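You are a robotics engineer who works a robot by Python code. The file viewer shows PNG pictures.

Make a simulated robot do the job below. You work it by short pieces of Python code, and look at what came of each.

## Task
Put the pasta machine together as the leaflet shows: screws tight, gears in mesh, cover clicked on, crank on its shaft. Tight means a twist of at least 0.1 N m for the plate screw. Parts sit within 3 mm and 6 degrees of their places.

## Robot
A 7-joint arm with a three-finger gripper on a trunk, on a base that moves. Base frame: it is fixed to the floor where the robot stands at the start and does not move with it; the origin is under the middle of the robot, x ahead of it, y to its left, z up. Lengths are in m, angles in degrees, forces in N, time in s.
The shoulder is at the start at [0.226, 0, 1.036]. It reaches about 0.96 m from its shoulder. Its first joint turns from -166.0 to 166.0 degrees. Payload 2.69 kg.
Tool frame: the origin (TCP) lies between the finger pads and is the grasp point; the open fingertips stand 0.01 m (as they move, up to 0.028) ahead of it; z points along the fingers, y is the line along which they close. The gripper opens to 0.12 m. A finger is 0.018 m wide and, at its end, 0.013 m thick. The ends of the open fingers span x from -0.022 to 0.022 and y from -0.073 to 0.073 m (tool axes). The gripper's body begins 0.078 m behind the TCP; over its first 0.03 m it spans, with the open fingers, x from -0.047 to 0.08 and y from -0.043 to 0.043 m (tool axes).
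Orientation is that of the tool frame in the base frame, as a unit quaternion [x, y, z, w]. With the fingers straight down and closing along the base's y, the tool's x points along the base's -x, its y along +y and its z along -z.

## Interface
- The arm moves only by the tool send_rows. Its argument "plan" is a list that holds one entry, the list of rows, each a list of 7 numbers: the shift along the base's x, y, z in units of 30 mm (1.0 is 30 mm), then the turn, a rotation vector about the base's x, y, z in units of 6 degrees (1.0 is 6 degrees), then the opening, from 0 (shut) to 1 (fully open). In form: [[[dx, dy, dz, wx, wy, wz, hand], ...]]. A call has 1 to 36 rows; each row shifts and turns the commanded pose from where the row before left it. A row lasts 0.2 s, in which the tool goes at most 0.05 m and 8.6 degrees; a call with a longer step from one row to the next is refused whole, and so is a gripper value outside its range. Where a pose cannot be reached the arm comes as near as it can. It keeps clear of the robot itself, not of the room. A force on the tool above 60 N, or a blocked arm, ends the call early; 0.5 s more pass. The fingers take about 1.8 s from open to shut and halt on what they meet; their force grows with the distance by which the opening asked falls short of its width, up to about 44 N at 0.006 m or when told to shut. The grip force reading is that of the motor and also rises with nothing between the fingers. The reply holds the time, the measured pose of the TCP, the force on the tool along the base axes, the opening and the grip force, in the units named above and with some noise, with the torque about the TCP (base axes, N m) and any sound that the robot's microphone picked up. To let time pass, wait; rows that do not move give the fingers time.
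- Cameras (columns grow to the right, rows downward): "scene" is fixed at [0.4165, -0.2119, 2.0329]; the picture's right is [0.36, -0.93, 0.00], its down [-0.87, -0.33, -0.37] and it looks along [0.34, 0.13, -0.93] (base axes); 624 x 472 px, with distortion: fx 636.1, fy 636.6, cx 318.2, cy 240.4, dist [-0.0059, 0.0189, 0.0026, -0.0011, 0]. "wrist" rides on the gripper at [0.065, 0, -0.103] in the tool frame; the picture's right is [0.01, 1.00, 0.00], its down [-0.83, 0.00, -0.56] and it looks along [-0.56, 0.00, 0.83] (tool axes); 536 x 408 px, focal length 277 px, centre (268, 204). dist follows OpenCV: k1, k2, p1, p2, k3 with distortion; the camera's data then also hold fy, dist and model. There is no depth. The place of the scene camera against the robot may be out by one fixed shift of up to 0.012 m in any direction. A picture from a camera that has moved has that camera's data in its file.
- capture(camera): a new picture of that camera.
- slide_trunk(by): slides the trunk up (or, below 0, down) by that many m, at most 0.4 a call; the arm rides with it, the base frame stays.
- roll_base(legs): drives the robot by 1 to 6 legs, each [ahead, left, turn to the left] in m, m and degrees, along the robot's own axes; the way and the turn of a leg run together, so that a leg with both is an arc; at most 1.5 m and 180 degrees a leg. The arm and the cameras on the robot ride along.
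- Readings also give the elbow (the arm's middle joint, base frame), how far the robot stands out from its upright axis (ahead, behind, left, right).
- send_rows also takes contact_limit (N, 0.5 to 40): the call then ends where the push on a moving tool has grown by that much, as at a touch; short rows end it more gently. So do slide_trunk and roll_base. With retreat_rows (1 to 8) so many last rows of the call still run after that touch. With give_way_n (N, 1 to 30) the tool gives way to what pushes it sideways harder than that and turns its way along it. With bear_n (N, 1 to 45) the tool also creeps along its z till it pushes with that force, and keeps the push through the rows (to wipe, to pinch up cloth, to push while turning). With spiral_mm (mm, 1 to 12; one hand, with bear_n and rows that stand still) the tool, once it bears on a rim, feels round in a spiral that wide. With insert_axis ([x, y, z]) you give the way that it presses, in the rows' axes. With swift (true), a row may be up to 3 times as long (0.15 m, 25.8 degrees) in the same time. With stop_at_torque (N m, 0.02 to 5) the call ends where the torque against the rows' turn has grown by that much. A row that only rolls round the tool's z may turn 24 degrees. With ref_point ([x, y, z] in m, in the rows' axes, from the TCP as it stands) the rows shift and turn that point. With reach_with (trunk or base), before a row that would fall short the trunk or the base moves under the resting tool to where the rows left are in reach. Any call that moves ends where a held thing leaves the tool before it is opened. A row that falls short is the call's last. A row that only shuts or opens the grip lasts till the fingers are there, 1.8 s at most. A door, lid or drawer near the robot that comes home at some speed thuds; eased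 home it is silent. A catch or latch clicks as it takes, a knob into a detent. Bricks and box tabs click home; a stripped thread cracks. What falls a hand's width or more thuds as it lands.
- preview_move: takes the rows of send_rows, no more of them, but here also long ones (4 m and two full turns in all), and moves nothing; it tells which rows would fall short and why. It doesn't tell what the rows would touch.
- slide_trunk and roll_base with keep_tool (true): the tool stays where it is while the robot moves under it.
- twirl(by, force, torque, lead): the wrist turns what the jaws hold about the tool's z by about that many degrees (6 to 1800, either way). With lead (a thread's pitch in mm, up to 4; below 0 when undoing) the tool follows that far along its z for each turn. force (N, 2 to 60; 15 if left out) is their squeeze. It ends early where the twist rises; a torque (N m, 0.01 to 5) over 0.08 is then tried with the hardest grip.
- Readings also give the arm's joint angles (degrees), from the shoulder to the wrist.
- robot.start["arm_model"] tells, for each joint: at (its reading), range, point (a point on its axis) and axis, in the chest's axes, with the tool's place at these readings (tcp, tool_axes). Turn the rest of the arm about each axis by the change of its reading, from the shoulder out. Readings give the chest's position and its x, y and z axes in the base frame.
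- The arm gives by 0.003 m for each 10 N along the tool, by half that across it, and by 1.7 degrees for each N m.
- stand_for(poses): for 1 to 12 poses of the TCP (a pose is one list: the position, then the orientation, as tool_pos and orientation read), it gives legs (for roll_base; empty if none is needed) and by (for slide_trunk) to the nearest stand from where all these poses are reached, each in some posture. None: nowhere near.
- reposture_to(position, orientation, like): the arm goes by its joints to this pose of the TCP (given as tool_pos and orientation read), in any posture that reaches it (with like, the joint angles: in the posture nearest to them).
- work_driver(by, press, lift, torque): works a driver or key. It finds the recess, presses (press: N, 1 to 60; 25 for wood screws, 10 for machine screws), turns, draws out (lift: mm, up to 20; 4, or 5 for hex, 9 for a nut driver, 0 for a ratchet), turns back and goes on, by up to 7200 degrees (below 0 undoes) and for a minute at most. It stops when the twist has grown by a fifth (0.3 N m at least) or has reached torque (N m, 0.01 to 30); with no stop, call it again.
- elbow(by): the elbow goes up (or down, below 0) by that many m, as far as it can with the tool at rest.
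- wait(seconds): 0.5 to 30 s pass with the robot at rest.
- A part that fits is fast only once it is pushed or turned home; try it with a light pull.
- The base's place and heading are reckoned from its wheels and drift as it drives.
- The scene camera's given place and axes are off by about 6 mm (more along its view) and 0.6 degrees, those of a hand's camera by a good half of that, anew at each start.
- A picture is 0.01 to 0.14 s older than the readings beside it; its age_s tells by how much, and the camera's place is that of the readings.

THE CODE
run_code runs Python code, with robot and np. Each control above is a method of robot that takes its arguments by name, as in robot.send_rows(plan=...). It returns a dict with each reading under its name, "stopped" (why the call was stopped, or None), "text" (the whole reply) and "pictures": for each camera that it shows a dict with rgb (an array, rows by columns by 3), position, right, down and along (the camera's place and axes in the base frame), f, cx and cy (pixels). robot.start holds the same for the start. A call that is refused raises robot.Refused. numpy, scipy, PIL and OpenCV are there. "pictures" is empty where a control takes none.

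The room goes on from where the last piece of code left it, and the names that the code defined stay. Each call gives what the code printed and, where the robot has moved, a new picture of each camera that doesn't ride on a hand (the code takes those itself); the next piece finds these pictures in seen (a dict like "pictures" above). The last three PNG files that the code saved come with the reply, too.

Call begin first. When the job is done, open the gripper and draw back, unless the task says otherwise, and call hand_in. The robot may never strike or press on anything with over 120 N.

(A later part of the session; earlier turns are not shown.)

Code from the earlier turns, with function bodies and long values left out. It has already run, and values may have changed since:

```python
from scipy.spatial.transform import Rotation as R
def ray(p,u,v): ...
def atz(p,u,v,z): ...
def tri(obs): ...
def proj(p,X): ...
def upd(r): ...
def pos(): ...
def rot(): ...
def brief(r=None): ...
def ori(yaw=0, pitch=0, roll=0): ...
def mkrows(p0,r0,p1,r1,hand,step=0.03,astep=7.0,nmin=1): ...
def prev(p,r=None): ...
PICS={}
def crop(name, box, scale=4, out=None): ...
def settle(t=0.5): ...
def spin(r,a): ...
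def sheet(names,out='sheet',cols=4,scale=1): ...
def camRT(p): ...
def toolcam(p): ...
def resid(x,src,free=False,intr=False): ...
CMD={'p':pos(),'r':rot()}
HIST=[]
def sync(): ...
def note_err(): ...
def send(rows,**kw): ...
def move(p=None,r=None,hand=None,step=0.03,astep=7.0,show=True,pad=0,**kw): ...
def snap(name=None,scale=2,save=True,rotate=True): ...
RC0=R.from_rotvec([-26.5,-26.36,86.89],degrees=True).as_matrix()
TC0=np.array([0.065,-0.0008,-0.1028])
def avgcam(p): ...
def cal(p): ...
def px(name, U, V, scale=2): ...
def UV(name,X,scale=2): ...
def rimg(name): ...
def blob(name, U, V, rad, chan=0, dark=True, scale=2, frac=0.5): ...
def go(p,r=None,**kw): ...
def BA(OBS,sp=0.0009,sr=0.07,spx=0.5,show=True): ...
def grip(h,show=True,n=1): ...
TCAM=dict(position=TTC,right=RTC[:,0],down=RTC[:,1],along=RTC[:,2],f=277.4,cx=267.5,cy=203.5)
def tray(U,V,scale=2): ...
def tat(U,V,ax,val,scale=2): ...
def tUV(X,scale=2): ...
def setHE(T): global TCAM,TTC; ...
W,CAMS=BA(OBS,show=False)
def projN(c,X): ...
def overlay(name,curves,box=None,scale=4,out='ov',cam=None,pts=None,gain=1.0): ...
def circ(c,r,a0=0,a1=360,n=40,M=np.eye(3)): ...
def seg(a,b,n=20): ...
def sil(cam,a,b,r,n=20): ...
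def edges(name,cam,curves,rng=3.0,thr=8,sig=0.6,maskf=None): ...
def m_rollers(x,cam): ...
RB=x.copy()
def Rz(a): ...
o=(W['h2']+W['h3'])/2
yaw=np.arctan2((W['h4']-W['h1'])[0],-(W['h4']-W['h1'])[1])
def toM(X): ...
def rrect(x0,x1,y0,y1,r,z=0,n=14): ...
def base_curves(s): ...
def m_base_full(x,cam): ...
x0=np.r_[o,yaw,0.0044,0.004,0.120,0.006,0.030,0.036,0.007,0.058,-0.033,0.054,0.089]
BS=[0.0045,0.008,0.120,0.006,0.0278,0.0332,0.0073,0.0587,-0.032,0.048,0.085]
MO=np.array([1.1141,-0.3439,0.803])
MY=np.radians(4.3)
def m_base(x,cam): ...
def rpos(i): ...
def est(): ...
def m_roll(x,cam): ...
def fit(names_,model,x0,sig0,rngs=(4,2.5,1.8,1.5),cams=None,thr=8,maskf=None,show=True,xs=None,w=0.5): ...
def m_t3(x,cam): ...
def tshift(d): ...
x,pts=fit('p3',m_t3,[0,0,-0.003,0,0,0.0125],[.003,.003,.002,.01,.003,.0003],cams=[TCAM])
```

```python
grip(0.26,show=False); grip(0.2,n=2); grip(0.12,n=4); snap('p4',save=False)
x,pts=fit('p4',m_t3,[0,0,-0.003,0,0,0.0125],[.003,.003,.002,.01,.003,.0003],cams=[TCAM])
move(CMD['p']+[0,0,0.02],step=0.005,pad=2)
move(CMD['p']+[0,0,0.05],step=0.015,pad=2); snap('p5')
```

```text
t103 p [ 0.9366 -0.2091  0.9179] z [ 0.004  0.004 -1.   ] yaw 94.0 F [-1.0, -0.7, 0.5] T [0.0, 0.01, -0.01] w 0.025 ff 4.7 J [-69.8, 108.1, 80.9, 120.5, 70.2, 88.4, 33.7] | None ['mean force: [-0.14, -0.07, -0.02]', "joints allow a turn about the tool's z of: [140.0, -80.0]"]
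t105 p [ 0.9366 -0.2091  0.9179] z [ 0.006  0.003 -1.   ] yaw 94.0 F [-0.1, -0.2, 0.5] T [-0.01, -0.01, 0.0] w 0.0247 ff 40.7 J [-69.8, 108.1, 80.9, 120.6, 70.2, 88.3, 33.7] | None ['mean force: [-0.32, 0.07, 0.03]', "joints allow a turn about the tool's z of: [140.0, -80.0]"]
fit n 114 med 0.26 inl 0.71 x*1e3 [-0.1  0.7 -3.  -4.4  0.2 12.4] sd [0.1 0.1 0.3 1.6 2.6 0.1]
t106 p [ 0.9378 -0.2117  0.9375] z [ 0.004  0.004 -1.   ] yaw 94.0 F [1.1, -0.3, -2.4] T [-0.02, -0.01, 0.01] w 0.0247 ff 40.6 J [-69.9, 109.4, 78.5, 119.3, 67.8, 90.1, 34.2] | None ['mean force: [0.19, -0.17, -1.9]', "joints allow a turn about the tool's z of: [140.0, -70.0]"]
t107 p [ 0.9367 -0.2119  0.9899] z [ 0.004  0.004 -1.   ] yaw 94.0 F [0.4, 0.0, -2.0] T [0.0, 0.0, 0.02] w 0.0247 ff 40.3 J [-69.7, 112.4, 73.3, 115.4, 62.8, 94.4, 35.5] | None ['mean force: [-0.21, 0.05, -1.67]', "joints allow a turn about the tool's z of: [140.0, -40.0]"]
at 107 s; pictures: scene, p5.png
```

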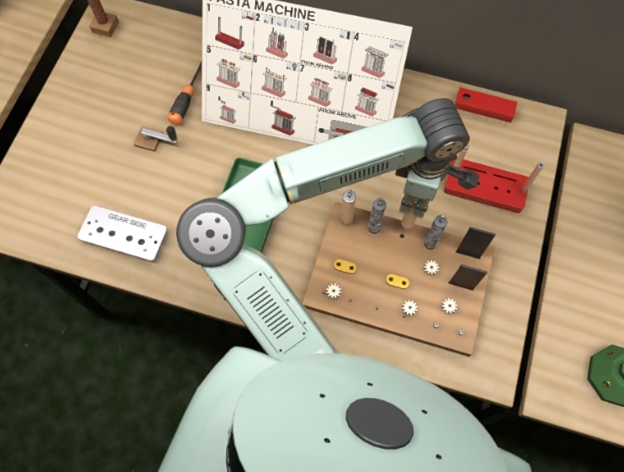

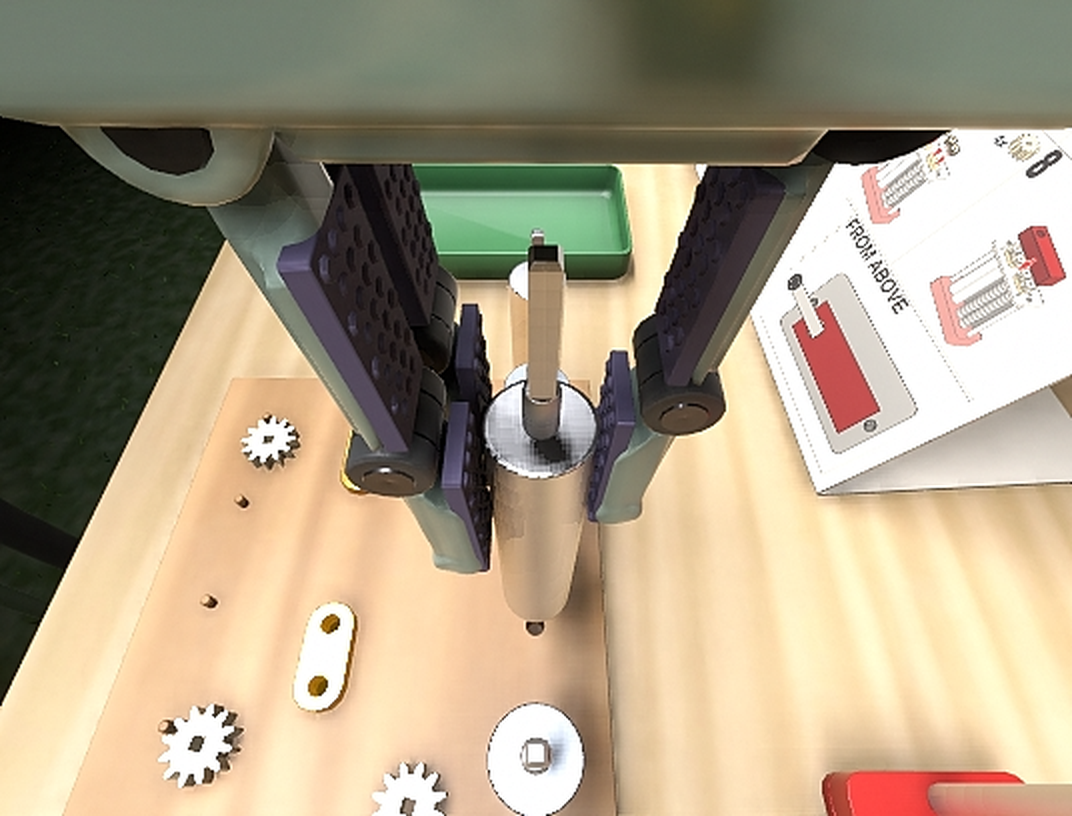

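```python
def Mw(X,Y,Z=0): return MO+Rz(MY)@np.array([X,Y,Z])
HY=[0.0465,0.0195,-0.0195,-0.0465]
def m_held(x,cam):
    # x: top centre x,y,z ; bottom centre x,y ; length
    a=np.array(x[:3]); b=np.array([x[3],x[4],x[2]+x[5]])
    u=(b-a)/np.linalg.norm(b-a)
    return [circ(a,0.0124,-75,75,n=20),circ(a,0.0124,110,250,n=14)]+sil(cam,a+u*0.045,b-u*0.002,x[6],n=25)+[circ(b,x[6],-75,75,n=20)]
move([1.04,-0.23,0.99]); move([1.06,-0.2977,0.99]); 
h=Mw(0,HY[0])
move([h[0],h[1],0.99],pad=1)
move([h[0],h[1],0.945],pad=2,step=0.01); snap('q1')
x,pts=fit('q1',m_held,[0,0,-0.003,0,0,0.12,0.013],[.001,.001,.0005,.002,.002,.001,.0003],cams=[TCAM],thr=5)
overlay('q1',m_held(x,TCAM),(220,170,320,330),6,'ov1',cam=TCAM,pts=pts[0])
xb,pts=fit('q1',m_base,np.r_[MO,MY,0,0],[.002,.002,.002,.01,.003,.003])
overlay('q1',m_base(xb,None),(130,140,400,408),4,'ov2',pts=pts[0])
```

```text
t109 p [ 1.04   -0.2332  0.9916] z [ 0.004  0.004 -1.   ] yaw 94.0 F [-0.4, -0.4, -1.0] T [0.02, -0.02, 0.03] w 0.0247 ff 40.0 J [-53.9, 112.4, 81.4, 95.2, 67.1, 96.0, 41.4] | None ["joints allow a turn about the tool's z of: [130.0, -210.0]"]
t110 p [ 1.0597 -0.2995  0.9905] z [ 0.004  0.004 -1.   ] yaw 94.1 F [-0.1, 0.2, -2.0] T [-0.05, -0.01, -0.01] w 0.0247 ff 40.0 J [-44.0, 112.9, 83.9, 90.5, 67.3, 95.5, 36.8] | None ["joints allow a turn about the tool's z of: [140.0, -210.0]"]
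t111 p [ 1.1097 -0.2962  0.9903] z [ 0.006  0.003 -1.   ] yaw 94.0 F [-0.5, -1.0, -1.4] T [-0.01, -0.01, -0.01] w 0.0247 ff 40.3 J [-37.3, 111.6, 86.9, 77.9, 69.7, 97.2, 43.2] | None ["joints allow a turn about the tool's z of: [130.0, -220.0]"]
t112 p [ 1.1095 -0.2976  0.9429] z [ 0.004  0.004 -1.   ] yaw 94.0 F [0.0, -0.2, -2.2] T [0.01, 0.03, 0.04] w 0.0247 ff 40.6 J [-38.2, 108.4, 89.3, 81.8, 72.2, 93.2, 41.5] | None ['mean force: [0.05, -0.15, -2.4]', "joints allow a turn about the tool's z of: [130.0, -220.0]"]
fit n 93 med 0.20 inl 0.80 x*1e3 [ -0.1   0.6  -3.   -0.1   1.  120.1  12.9] sd [0.3 0.2 0.4 0.4 0.2 1.  0.1]
fit n 119 med 0.20 inl 0.87 x*1e3 [1113.  -343.3  802.1   75.     0.1    0.7] sd [0.1 0.2 0.5 3.5 2.8 2.2]
at 112 s; pictures: scene, q1.png, ov1.png, ov2.png
```

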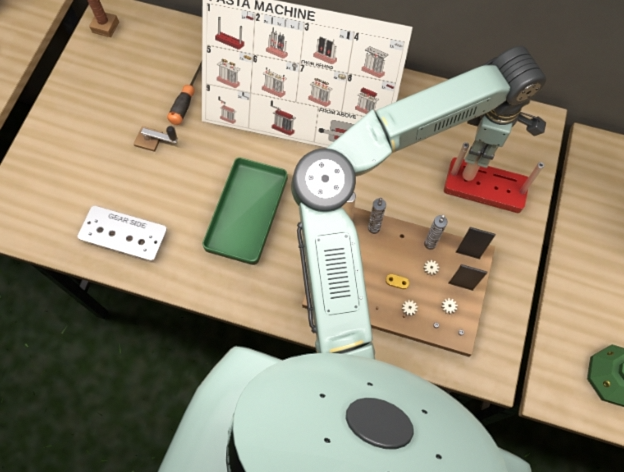

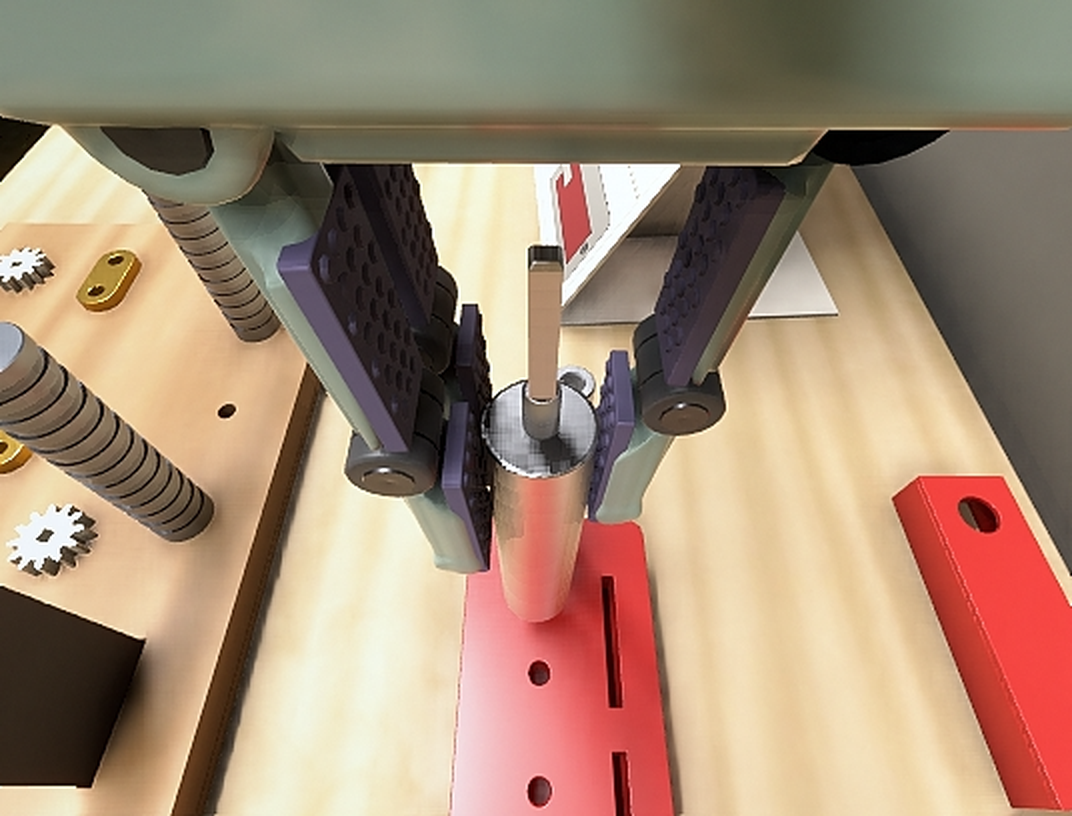

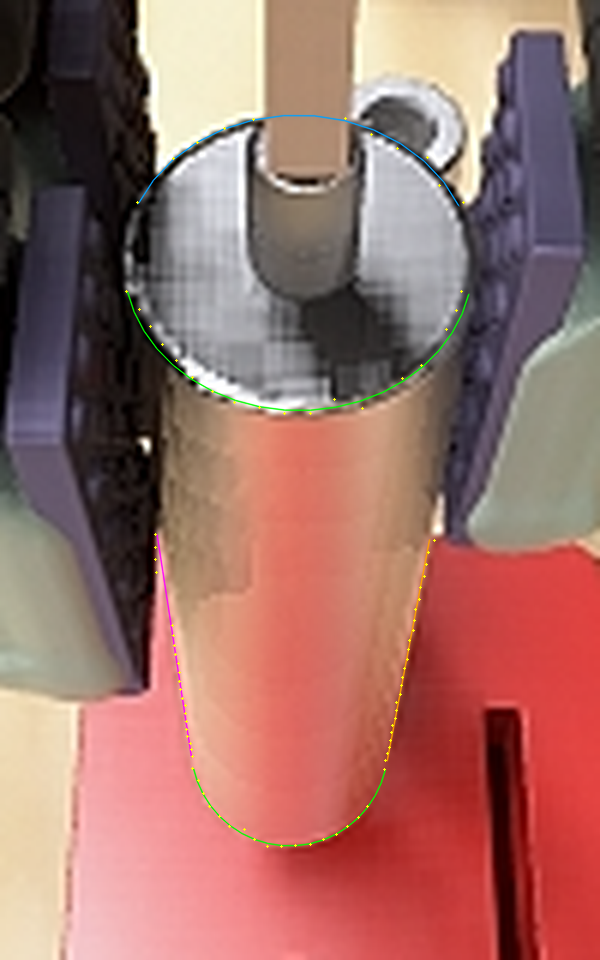

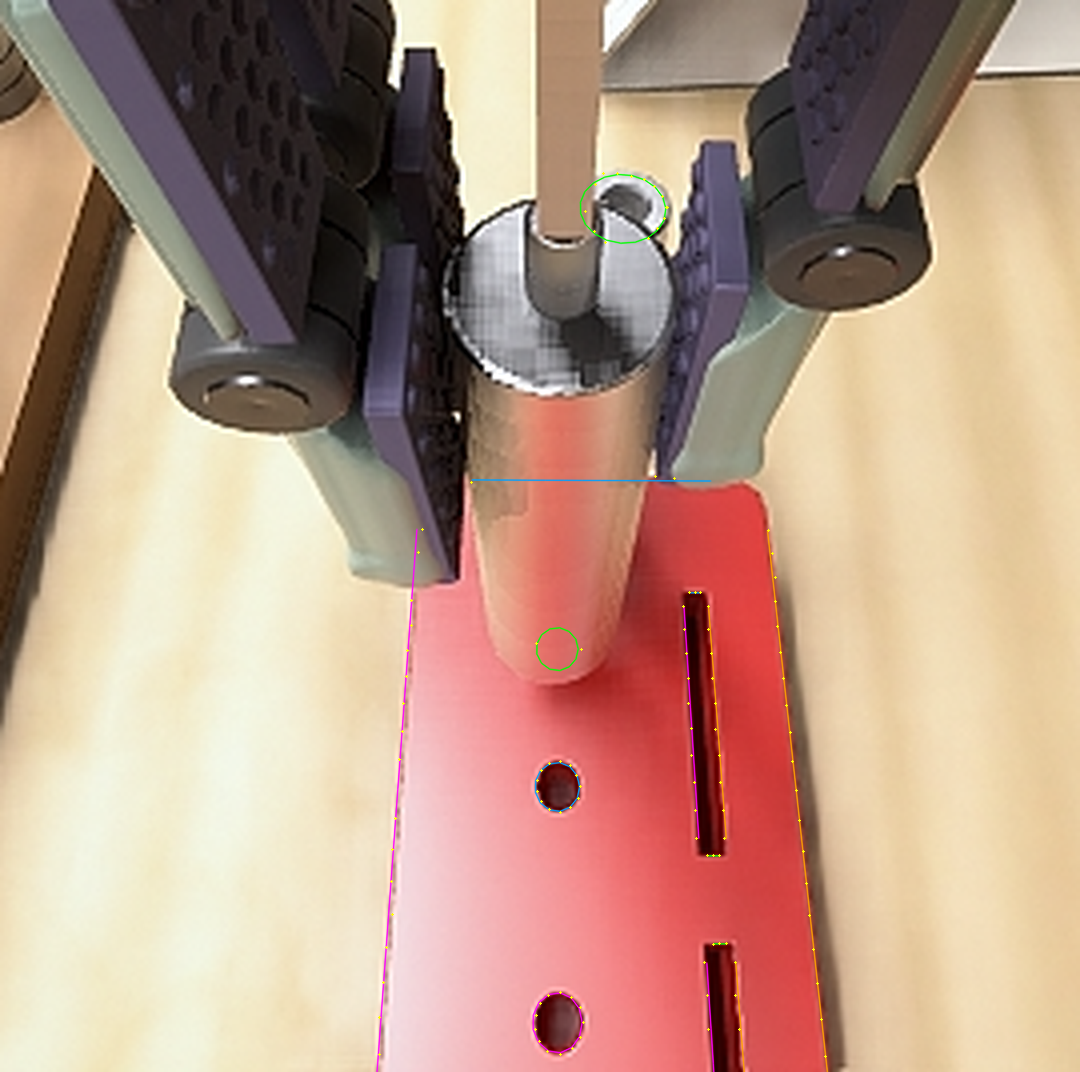

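```python
def toolpose(name):
    Rc,t=avgcam(PICS[name]); Rt=Rc@RC0.T; return Rt,t-Rt@TC0
def t2w(name,X): Rt,t=toolpose(name); return t+Rt@np.array(X)
def w2t(name,X): Rt,t=toolpose(name); return Rt.T@(np.array(X)-t)
def b2w(xb,X): return xb[:3]+R.from_rotvec([xb[4],xb[5],0]).as_matrix()@Rz(xb[3])@np.array(X)
def roller_err(name,i,held=None):
    if held is None: held,_=fit(name,m_held,[0,0,-0.003,0,0,0.12,0.013],[.001,.001,.0005,.002,.002,.001,.0003],cams=[TCAM],thr=5)
    xb,_=fit(name,m_base,np.r_[MO,MY,0,0],[.002,.002,.002,.01,.003,.003])
    bot=t2w(name,[held[3],held[4],held[2]+held[5]]); top=t2w(name,held[:3]); hole=b2w(xb,[0,HY[i],0])
    print('hole-bottom mm',((hole-bot)*1000).round(1),'top-bottom',((top-bot)*1000).round(1))
    return hole-bot,held
e,held=roller_err('q1',0)
move(CMD['p']+[e[0],e[1],-0.005],pad=2); snap('q2',save=False)
e,_=roller_err('q2',0,held)
```

```text
fit n 93 med 0.20 inl 0.80 x*1e3 [ -0.1   0.6  -3.   -0.1   1.  120.1  12.9] sd [0.3 0.2 0.4 0.4 0.2 1.  0.1]
fit n 119 med 0.20 inl 0.87 x*1e3 [1113.  -343.3  802.1   75.     0.1    0.7] sd [0.1 0.2 0.5 3.5 2.8 2.2]
hole-bottom mm [  1.1   0.  -24.3] top-bottom [ -0.   -0.6 120.1]
t113 p [ 1.1103 -0.2978  0.9396] z [ 0.004  0.004 -1.   ] yaw 94.0 F [0.1, 0.0, -1.7] T [0.05, 0.0, -0.01] w 0.0247 ff 40.0 J [-38.2, 108.0, 89.6, 81.7, 72.5, 92.9, 41.6] | None ['mean force: [0.28, 0.3, -2.33]', "joints allow a turn about the tool's z of: [130.0, -220.0]"]
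fit n 112 med 0.23 inl 0.86 x*1e3 [1112.  -343.1  803.1   75.6   -0.3    0.8] sd [0.1 0.2 0.6 3.5 2.9 2.3]
hole-bottom mm [ -0.3  -0.5 -19.9] top-bottom [  0.   -0.6 120.1]
at 113 s; pictures: scene
```

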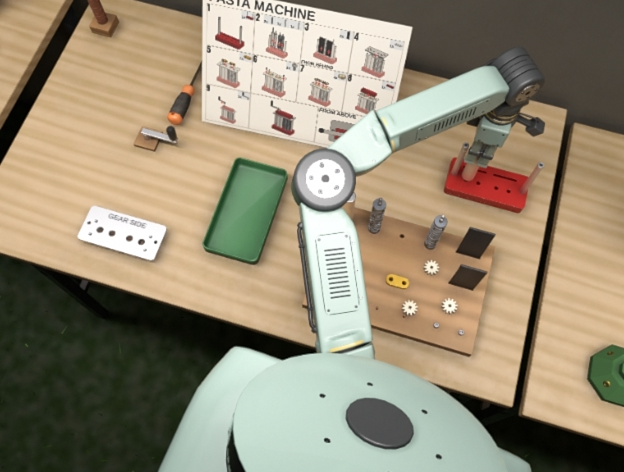

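```python
move(CMD['p']+[e[0],e[1],-0.024],step=0.002,contact_limit=5,pad=0); snap('q3')
e,_=roller_err('q3',0)
```

```text
t116 p [ 1.1114 -0.2964  0.9191] z [ 0.001  0.001 -1.   ] yaw 94.1 F [-1.2, -1.0, 1.1] T [-0.03, 0.07, -0.01] w 0.0247 ff 40.2 J [-38.3, 106.5, 90.8, 82.6, 73.7, 91.4, 41.2] | None ["joints allow a turn about the tool's z of: [130.0, -220.0]"]
fit n 94 med 0.23 inl 0.74 x*1e3 [  0.2   0.   -2.9  -0.7   1.3 120.   12.9] sd [0.3 0.2 0.5 0.5 0.2 1.  0.1]
fit n 104 med 0.25 inl 0.84 x*1e3 [1112.9 -343.4  802.8   77.3   -0.2    0.1] sd [0.1 0.2 0.5 3.6 2.8 2.4]
hole-bottom mm [-0.5 -1.  -0.1] top-bottom [  1.2  -0.9 120. ]
at 116 s; pictures: scene, q3.png
```

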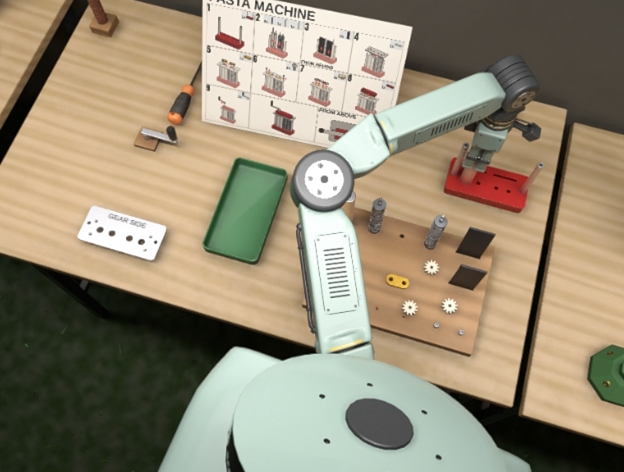

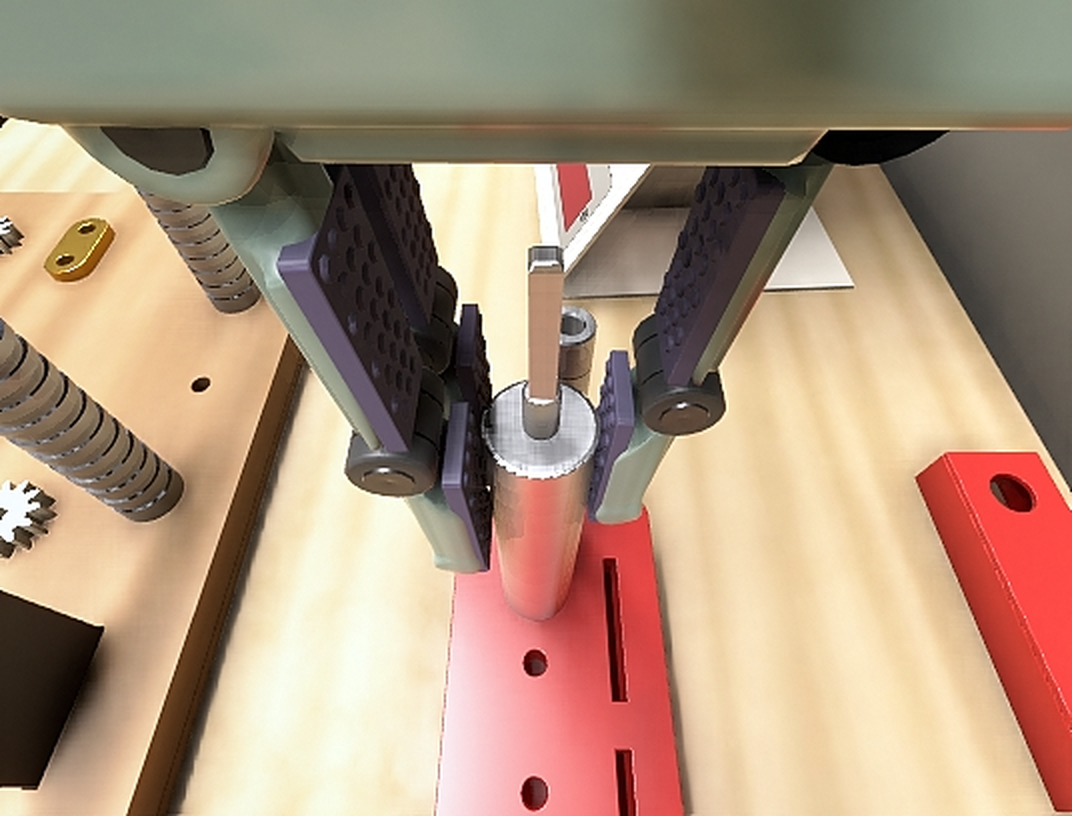

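```python
move(CMD['p']+[-0.0012,-0.001,0.0],pad=2)
grip(0.19,n=2,show=False); grip(0.25,n=2,show=False); grip(0.42,n=2)
move(CMD['p']+[0,0,0.10],step=0.02,pad=1); snap('q4')
def pick_roller(i,yaw=94.3):
    p=rpos(i)+[0.0,-0.001]
    go([*p,1.02],ori(yaw,0),hand=0.5,show=False)
    go([*p,0.96],show=False); go([*p,0.918],pad=2,step=0.015)
    for k in range(3):
        snap('p',save=False)
        x,pts=fit('p',m_free,[0,0,-0.003,0,0,0.12,0.013],[.003,.003,.0006,.003,.003,.001,.0002],cams=[TCAM],thr=5)
        if np.hypot(x[0],x[1]-0.0005)<0.0006: break
        move(tshift([x[0],x[1]-0.0005,0]),pad=2,show=False)
    overlay('p',m_free(x,TCAM),(160,130,380,330),5,'ov1',cam=TCAM,pts=pts[0])
    return x
def m_free(x,cam):
    a=np.array(x[:3]); b=np.array([x[3],x[4],x[2]+x[5]])
    u=(b-a)/np.linalg.norm(b-a)
    return [circ(a,0.0124,-165,165,n=44)]+sil(cam,a+u*0.005,b-u*0.002,x[6],n=30)+[circ(b,x[6],-75,75,n=20)]
go([1.0,-0.2,1.02],show=False)
x=pick_roller(0)
```

```text
t116 p [ 1.1103 -0.2991  0.9193] z [ 0.005  0.006 -1.   ] yaw 94.1 F [1.3, 0.6, 1.6] T [0.03, -0.06, 0.01] w 0.0247 ff 40.5 J [-38.4, 106.7, 90.8, 83.1, 73.9, 91.2, 40.8] | None ['mean force: [0.8, 0.46, 2.72]', "joints allow a turn about the tool's z of: [130.0, -220.0]"]
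t120 p [ 1.1104 -0.2992  0.9197] z [ 0.005  0.006 -1.   ] yaw 94.1 F [-0.2, 0.0, -0.3] T [0.01, 0.0, -0.01] w 0.0504 ff 0.0 J [-38.4, 106.7, 90.7, 83.1, 73.8, 91.2, 40.7] | None ['mean force: [-0.12, -0.05, 0.09]', "joints allow a turn about the tool's z of: [130.0, -220.0]"]
t121 p [ 1.1134 -0.2981  1.0189] z [ 0.001  0.001 -1.   ] yaw 94.1 F [0.1, -0.5, 0.1] T [-0.01, 0.02, -0.02] w 0.0504 ff 0.1 J [-35.9, 113.3, 85.8, 74.1, 68.5, 100.1, 44.4] | None ["joints allow a turn about the tool's z of: [130.0, -220.0]"]
t126 p [ 0.9278 -0.093   0.9183] z [ 0.001  0.001 -1.   ] yaw 94.1 F [-0.9, -0.4, -0.3] T [-0.02, -0.02, -0.04] w 0.0597 ff 0.0 J [-82.8, 103.1, 79.2, 116.4, 73.6, 93.7, 50.2] | None ['mean force: [0.51, -0.07, -0.87]', "joints allow a turn about the tool's z of: [120.0, -90.0]"]
fit n 123 med 0.28 inl 0.81 x*1e3 [ -1.8   0.6  -2.6  -2.1   1.2 120.1  12.7] sd [0.3 0.1 0.5 0.4 0.2 1.  0.1]
fit n 119 med 0.28 inl 0.69 x*1e3 [ -0.1   0.3  -2.7  -0.3   0.5 120.1  12.8] sd [0.3 0.1 0.5 0.4 0.2 1.  0.1]
at 127 s; pictures: scene, q4.png, ov1.png
```

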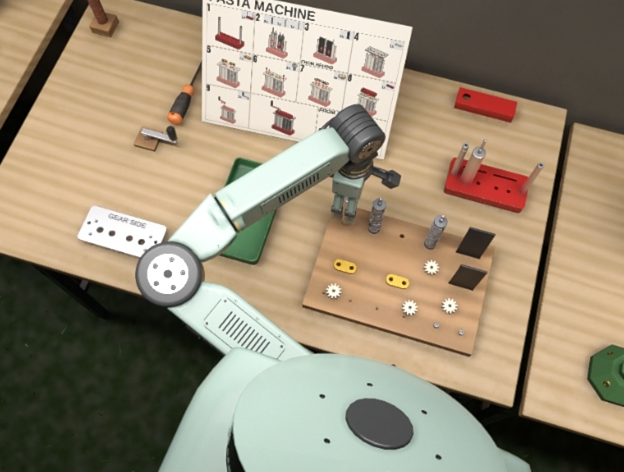

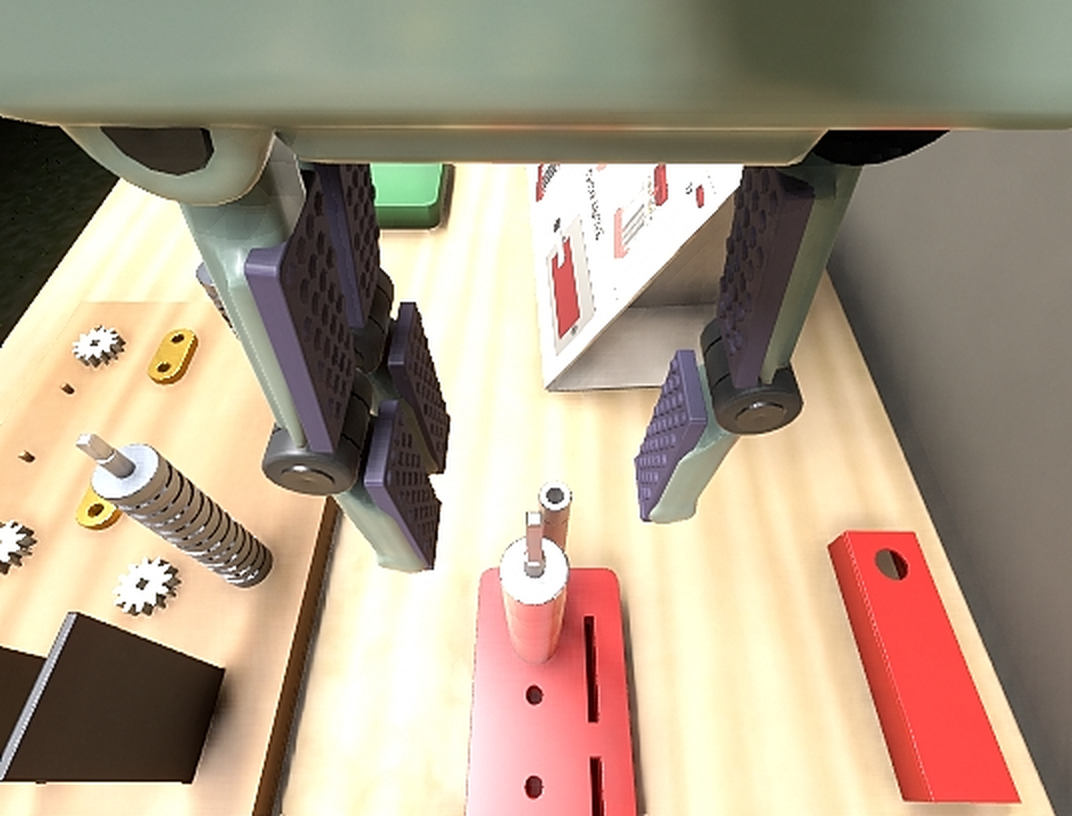

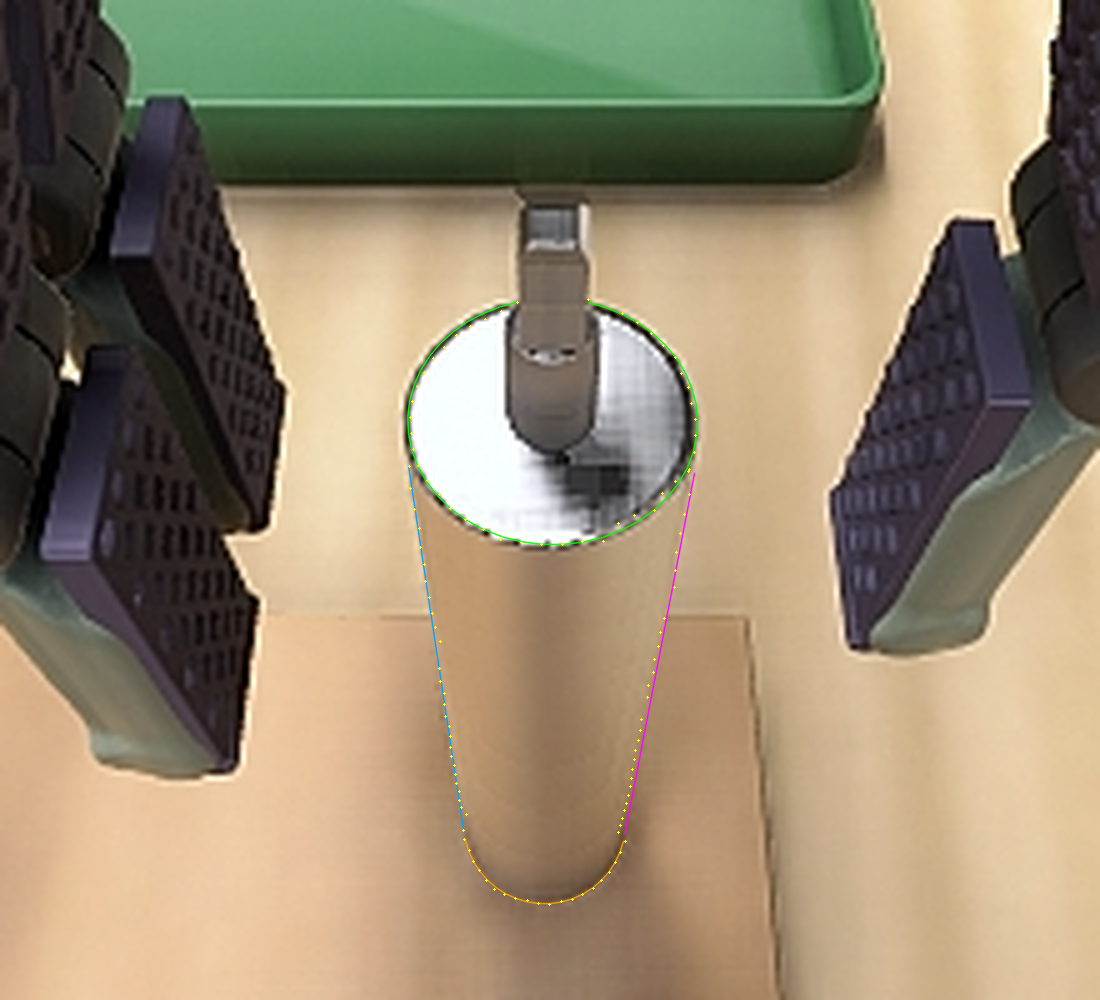

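```python
def lift_roller():
    grip(0.26,show=False); grip(0.2,n=2,show=False); grip(0.12,n=4)
    move(CMD['p']+[0,0,0.02],step=0.005,show=False)
    move(CMD['p']+[0,0,0.05],step=0.015,pad=2)
def carry_roller(i,yaw,off=-0.003):
    h=Mw(0,HY[i]+off); p=CMD['p'].copy()
    move([1.03,p[1],0.99],show=False); move([1.04,h[1],0.99],ori(yaw,0),show=False)
    move([h[0],h[1],0.99],step=0.015,pad=1,show=False)
    move([h[0],h[1],0.942],pad=2,step=0.01); snap('q1')
    return roller_err('q1',i)
lift_roller()
e,held=carry_roller(1,109.3)
```

```text
t130 p [ 0.9275 -0.0919  0.9184] z [-0.     0.003 -1.   ] yaw 94.1 F [0.0, 0.3, 0.5] T [0.01, 0.01, 0.03] w 0.0247 ff 41.2 J [-83.0, 103.1, 79.1, 116.3, 73.5, 93.8, 50.4] | None ['mean force: [0.06, 0.13, 0.33]', "joints allow a turn about the tool's z of: [120.0, -90.0]"]
t133 p [ 0.9275 -0.0875  0.9891] z [-0.     0.003 -1.   ] yaw 94.1 F [0.0, -0.4, -1.9] T [0.03, 0.01, 0.0] w 0.0247 ff 40.8 J [-82.8, 107.7, 72.2, 111.3, 66.9, 99.4, 52.4] | None ['mean force: [-0.45, 0.36, -1.67]', "joints allow a turn about the tool's z of: [120.0, -40.0]"]
t139 p [ 1.1133 -0.3274  0.9442] z [ 0.002  0.006 -1.   ] yaw 109.4 F [-0.4, 1.3, -1.4] T [-0.01, 0.01, -0.01] w 0.0247 ff 40.8 J [-34.1, 106.9, 88.2, 79.5, 74.0, 94.9, 24.0] | None ['mean force: [-0.04, -0.3, -1.77]', "joints allow a turn about the tool's z of: [150.0, -200.0]"]
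fit n 88 med 0.14 inl 0.89 x*1e3 [ -0.1   0.5  -3.   -0.2   0.4 120.   12.9] sd [0.3 0.2 0.4 0.4 0.2 1.  0.1]
fit n 134 med 0.24 inl 0.75 x*1e3 [1112.4 -344.9  802.4   78.9    0.    -0.3] sd [0.1 0.2 0.5 2.7 2.8 2.2]
hole-bottom mm [ -2.5   1.8 -24.7] top-bottom [ -0.4  -0.8 120. ]
at 139 s; pictures: scene, q1.png
```

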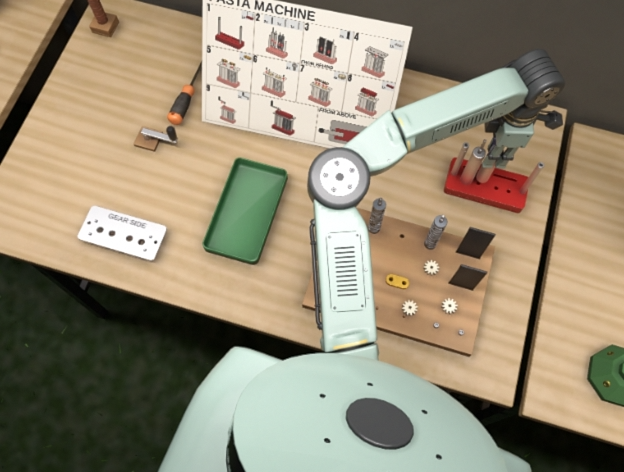

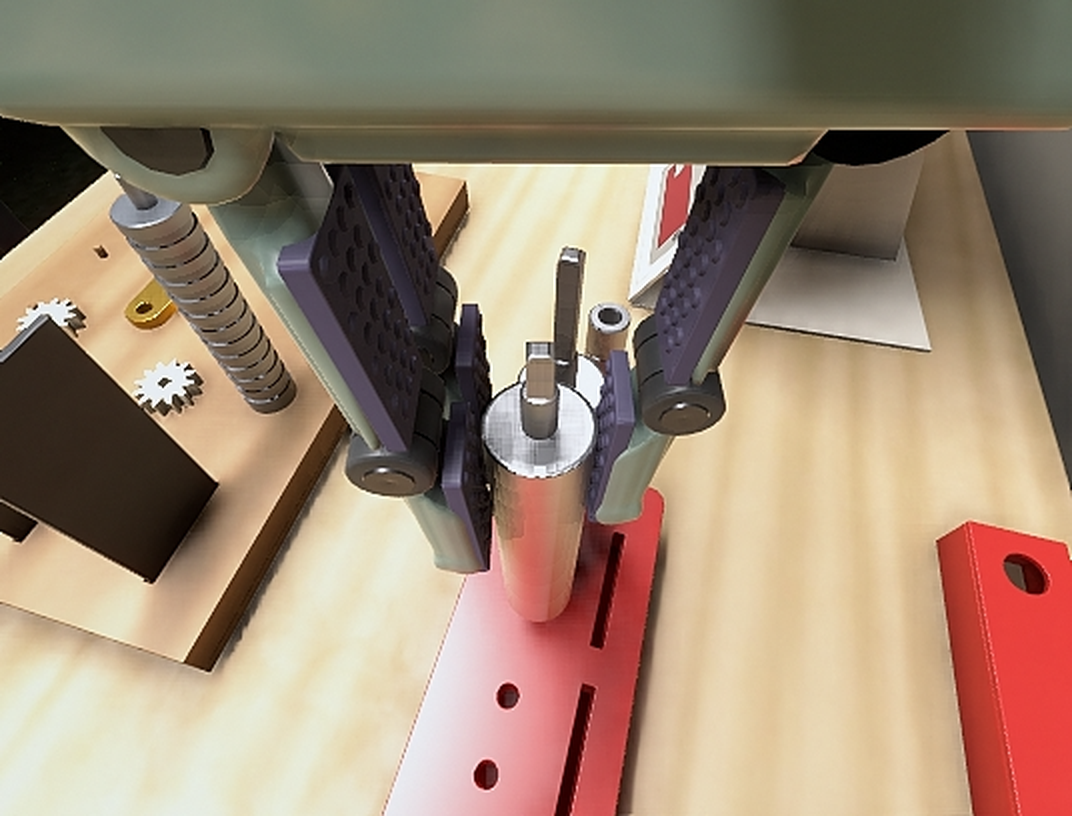

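```python
def seat_roller(i,e,held):
    for k in range(4):
        dz=min(0,e[2]+0.017)
        move(CMD['p']+[e[0],e[1],dz],pad=2,step=0.003,show=False); snap('q2',save=False)
        e,_=roller_err('q2',i,held)
        if np.hypot(e[0],e[1])<0.0006: break
    r=move(CMD['p']+[e[0],e[1],-0.009],step=0.002,contact_limit=5); 
    snap('q2',save=False); e,_=roller_err('q2',i,held)
    if r['stopped']: return e
    r=move(CMD['p']+[e[0],e[1],e[2]-0.001],step=0.002,contact_limit=5,pad=2); snap('q3'); e,_=roller_err('q3',i,held)
    return e
e=seat_roller(1,e,held)
```

```text
fit n 145 med 0.26 inl 0.74 x*1e3 [1112.7 -343.9  802.6   77.2    0.1   -0.4] sd [0.1 0.2 0.4 2.6 2.8 2.1]
hole-bottom mm [  0.4  -0.2 -17. ] top-bottom [ -0.5  -1.  120. ]
t142 p [ 1.1111 -0.325   0.9272] z [ 0.002  0.006 -1.   ] yaw 109.4 F [0.6, 0.3, -1.9] T [0.0, 0.01, -0.01] w 0.0247 ff 40.9 J [-34.9, 105.7, 89.1, 81.3, 74.9, 93.4, 23.3] | None ["joints allow a turn about the tool's z of: [150.0, -200.0]"]
fit n 139 med 0.37 inl 0.71 x*1e3 [1111.7 -343.5  800.8   78.     0.4   -1. ] sd [0.1 0.2 0.5 2.7 2.9 2.5]
hole-bottom mm [-0.3  0.1 -8.9] top-bottom [ -0.4  -0.9 120. ]
t143 p [ 1.1129 -0.3253  0.9199] z [ 0.006  0.008 -1.   ] yaw 109.4 F [1.5, 0.9, 0.2] T [0.05, -0.02, 0.0] w 0.0247 ff 40.1 J [-35.0, 105.3, 89.4, 81.8, 75.3, 92.9, 23.0] | stopped in row 5: the force on the tool changed by as much as was asked; the commanded pose now lies on the row's line, as far along as the tool got ["joints allow a turn about the tool's z of: [150.0, -200.0]", "stopped in row 5: the force on the tool changed by as much as was asked; the commanded pose now lies on the row's line, as far along as the tool got"]
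fit n 141 med 0.35 inl 0.72 x*1e3 [1113.6 -343.7  802.4   77.2    0.1    0. ] sd [0.1 0.2 0.3 2.7 2.8 2.1]
hole-bottom mm [-0.   0.2 -0.6] top-bottom [ -0.8  -1.1 120. ]
at 143 s; pictures: scene, q3.png
```

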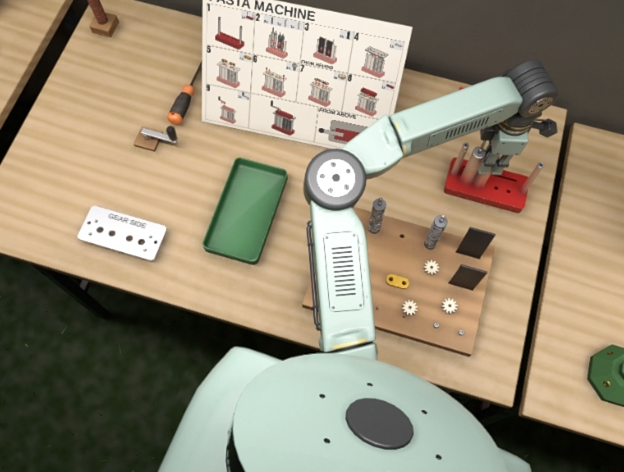

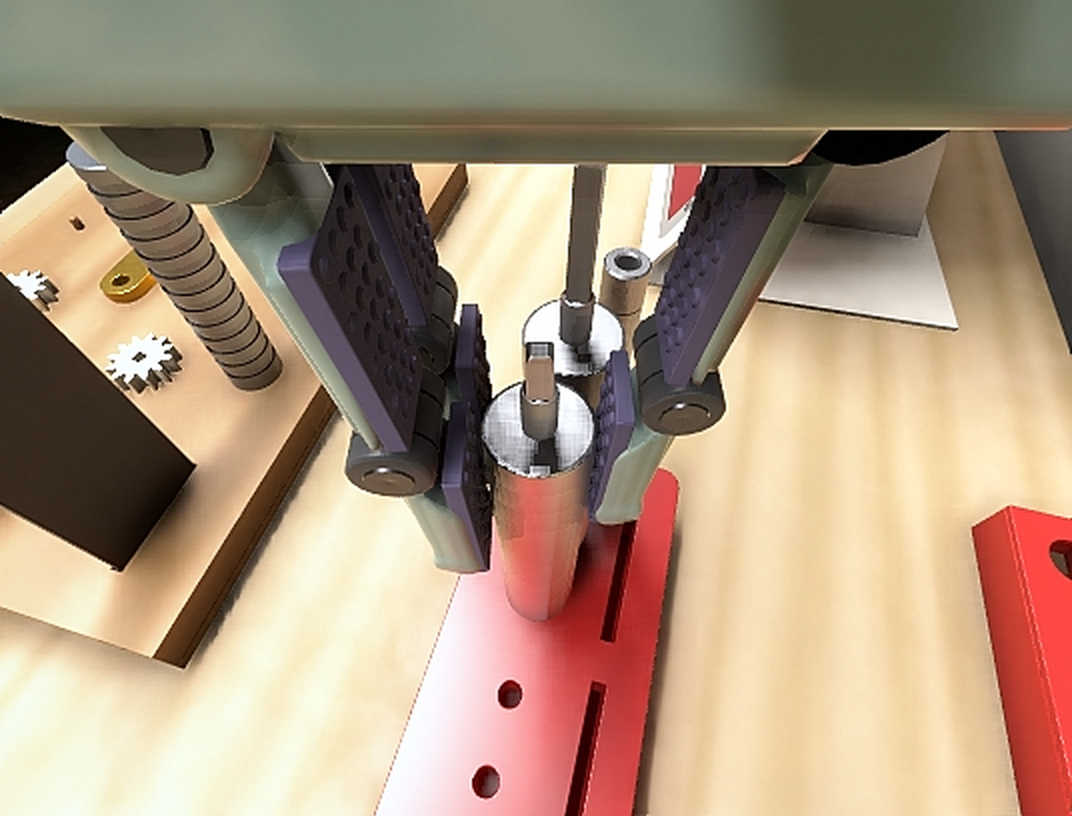

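```python
def release_roller():
    grip(0.19,n=2,show=False); grip(0.25,n=2,show=False); grip(0.40,n=2)
    move(CMD['p']+[0,0,0.10],step=0.015,pad=1,show=False); snap('q4')
release_roller()
go([1.0,-0.25,1.02],ori(94.3),show=False)
x=pick_roller(1)
```

```text
t145 p [ 1.1129 -0.3252  0.9199] z [ 0.002  0.006 -1.   ] yaw 109.4 F [-0.4, 0.0, -0.3] T [0.0, 0.01, 0.03] w 0.0477 ff 0.1 J [-35.0, 105.3, 89.4, 81.8, 75.3, 92.9, 23.0] | None ['mean force: [-0.13, -0.11, 0.08]', "joints allow a turn about the tool's z of: [150.0, -200.0]"]
t153 p [ 0.9306 -0.1508  0.9202] z [-0.007 -0.002 -1.   ] yaw 93.8 F [0.0, -1.4, 0.2] T [0.0, 0.01, 0.02] w 0.0598 ff 0.1 J [-75.8, 99.6, 76.3, 119.2, 74.5, 97.3, 40.3] | None ['mean force: [-0.08, -0.19, 0.11]', "joints allow a turn about the tool's z of: [130.0, -120.0]"]
fit n 99 med 0.23 inl 0.78 x*1e3 [  1.   -1.7  -3.1  -2.9   1.4 119.9  13. ] sd [0.3 0.1 0.4 0.5 0.3 1.  0.1]
fit n 116 med 0.25 inl 0.79 x*1e3 [ -0.2   1.2  -3.2  -1.4   0.4 120.1  12.8] sd [0.3 0.1 0.5 0.4 0.2 1.  0.1]
fit n 118 med 0.14 inl 0.79 x*1e3 [  0.9  -0.   -2.9  -0.6  -0.9 120.1  12.7] sd [0.3 0.1 0.4 0.4 0.2 1.  0.1]
at 155 s; pictures: scene, q4.png, ov1.png
```

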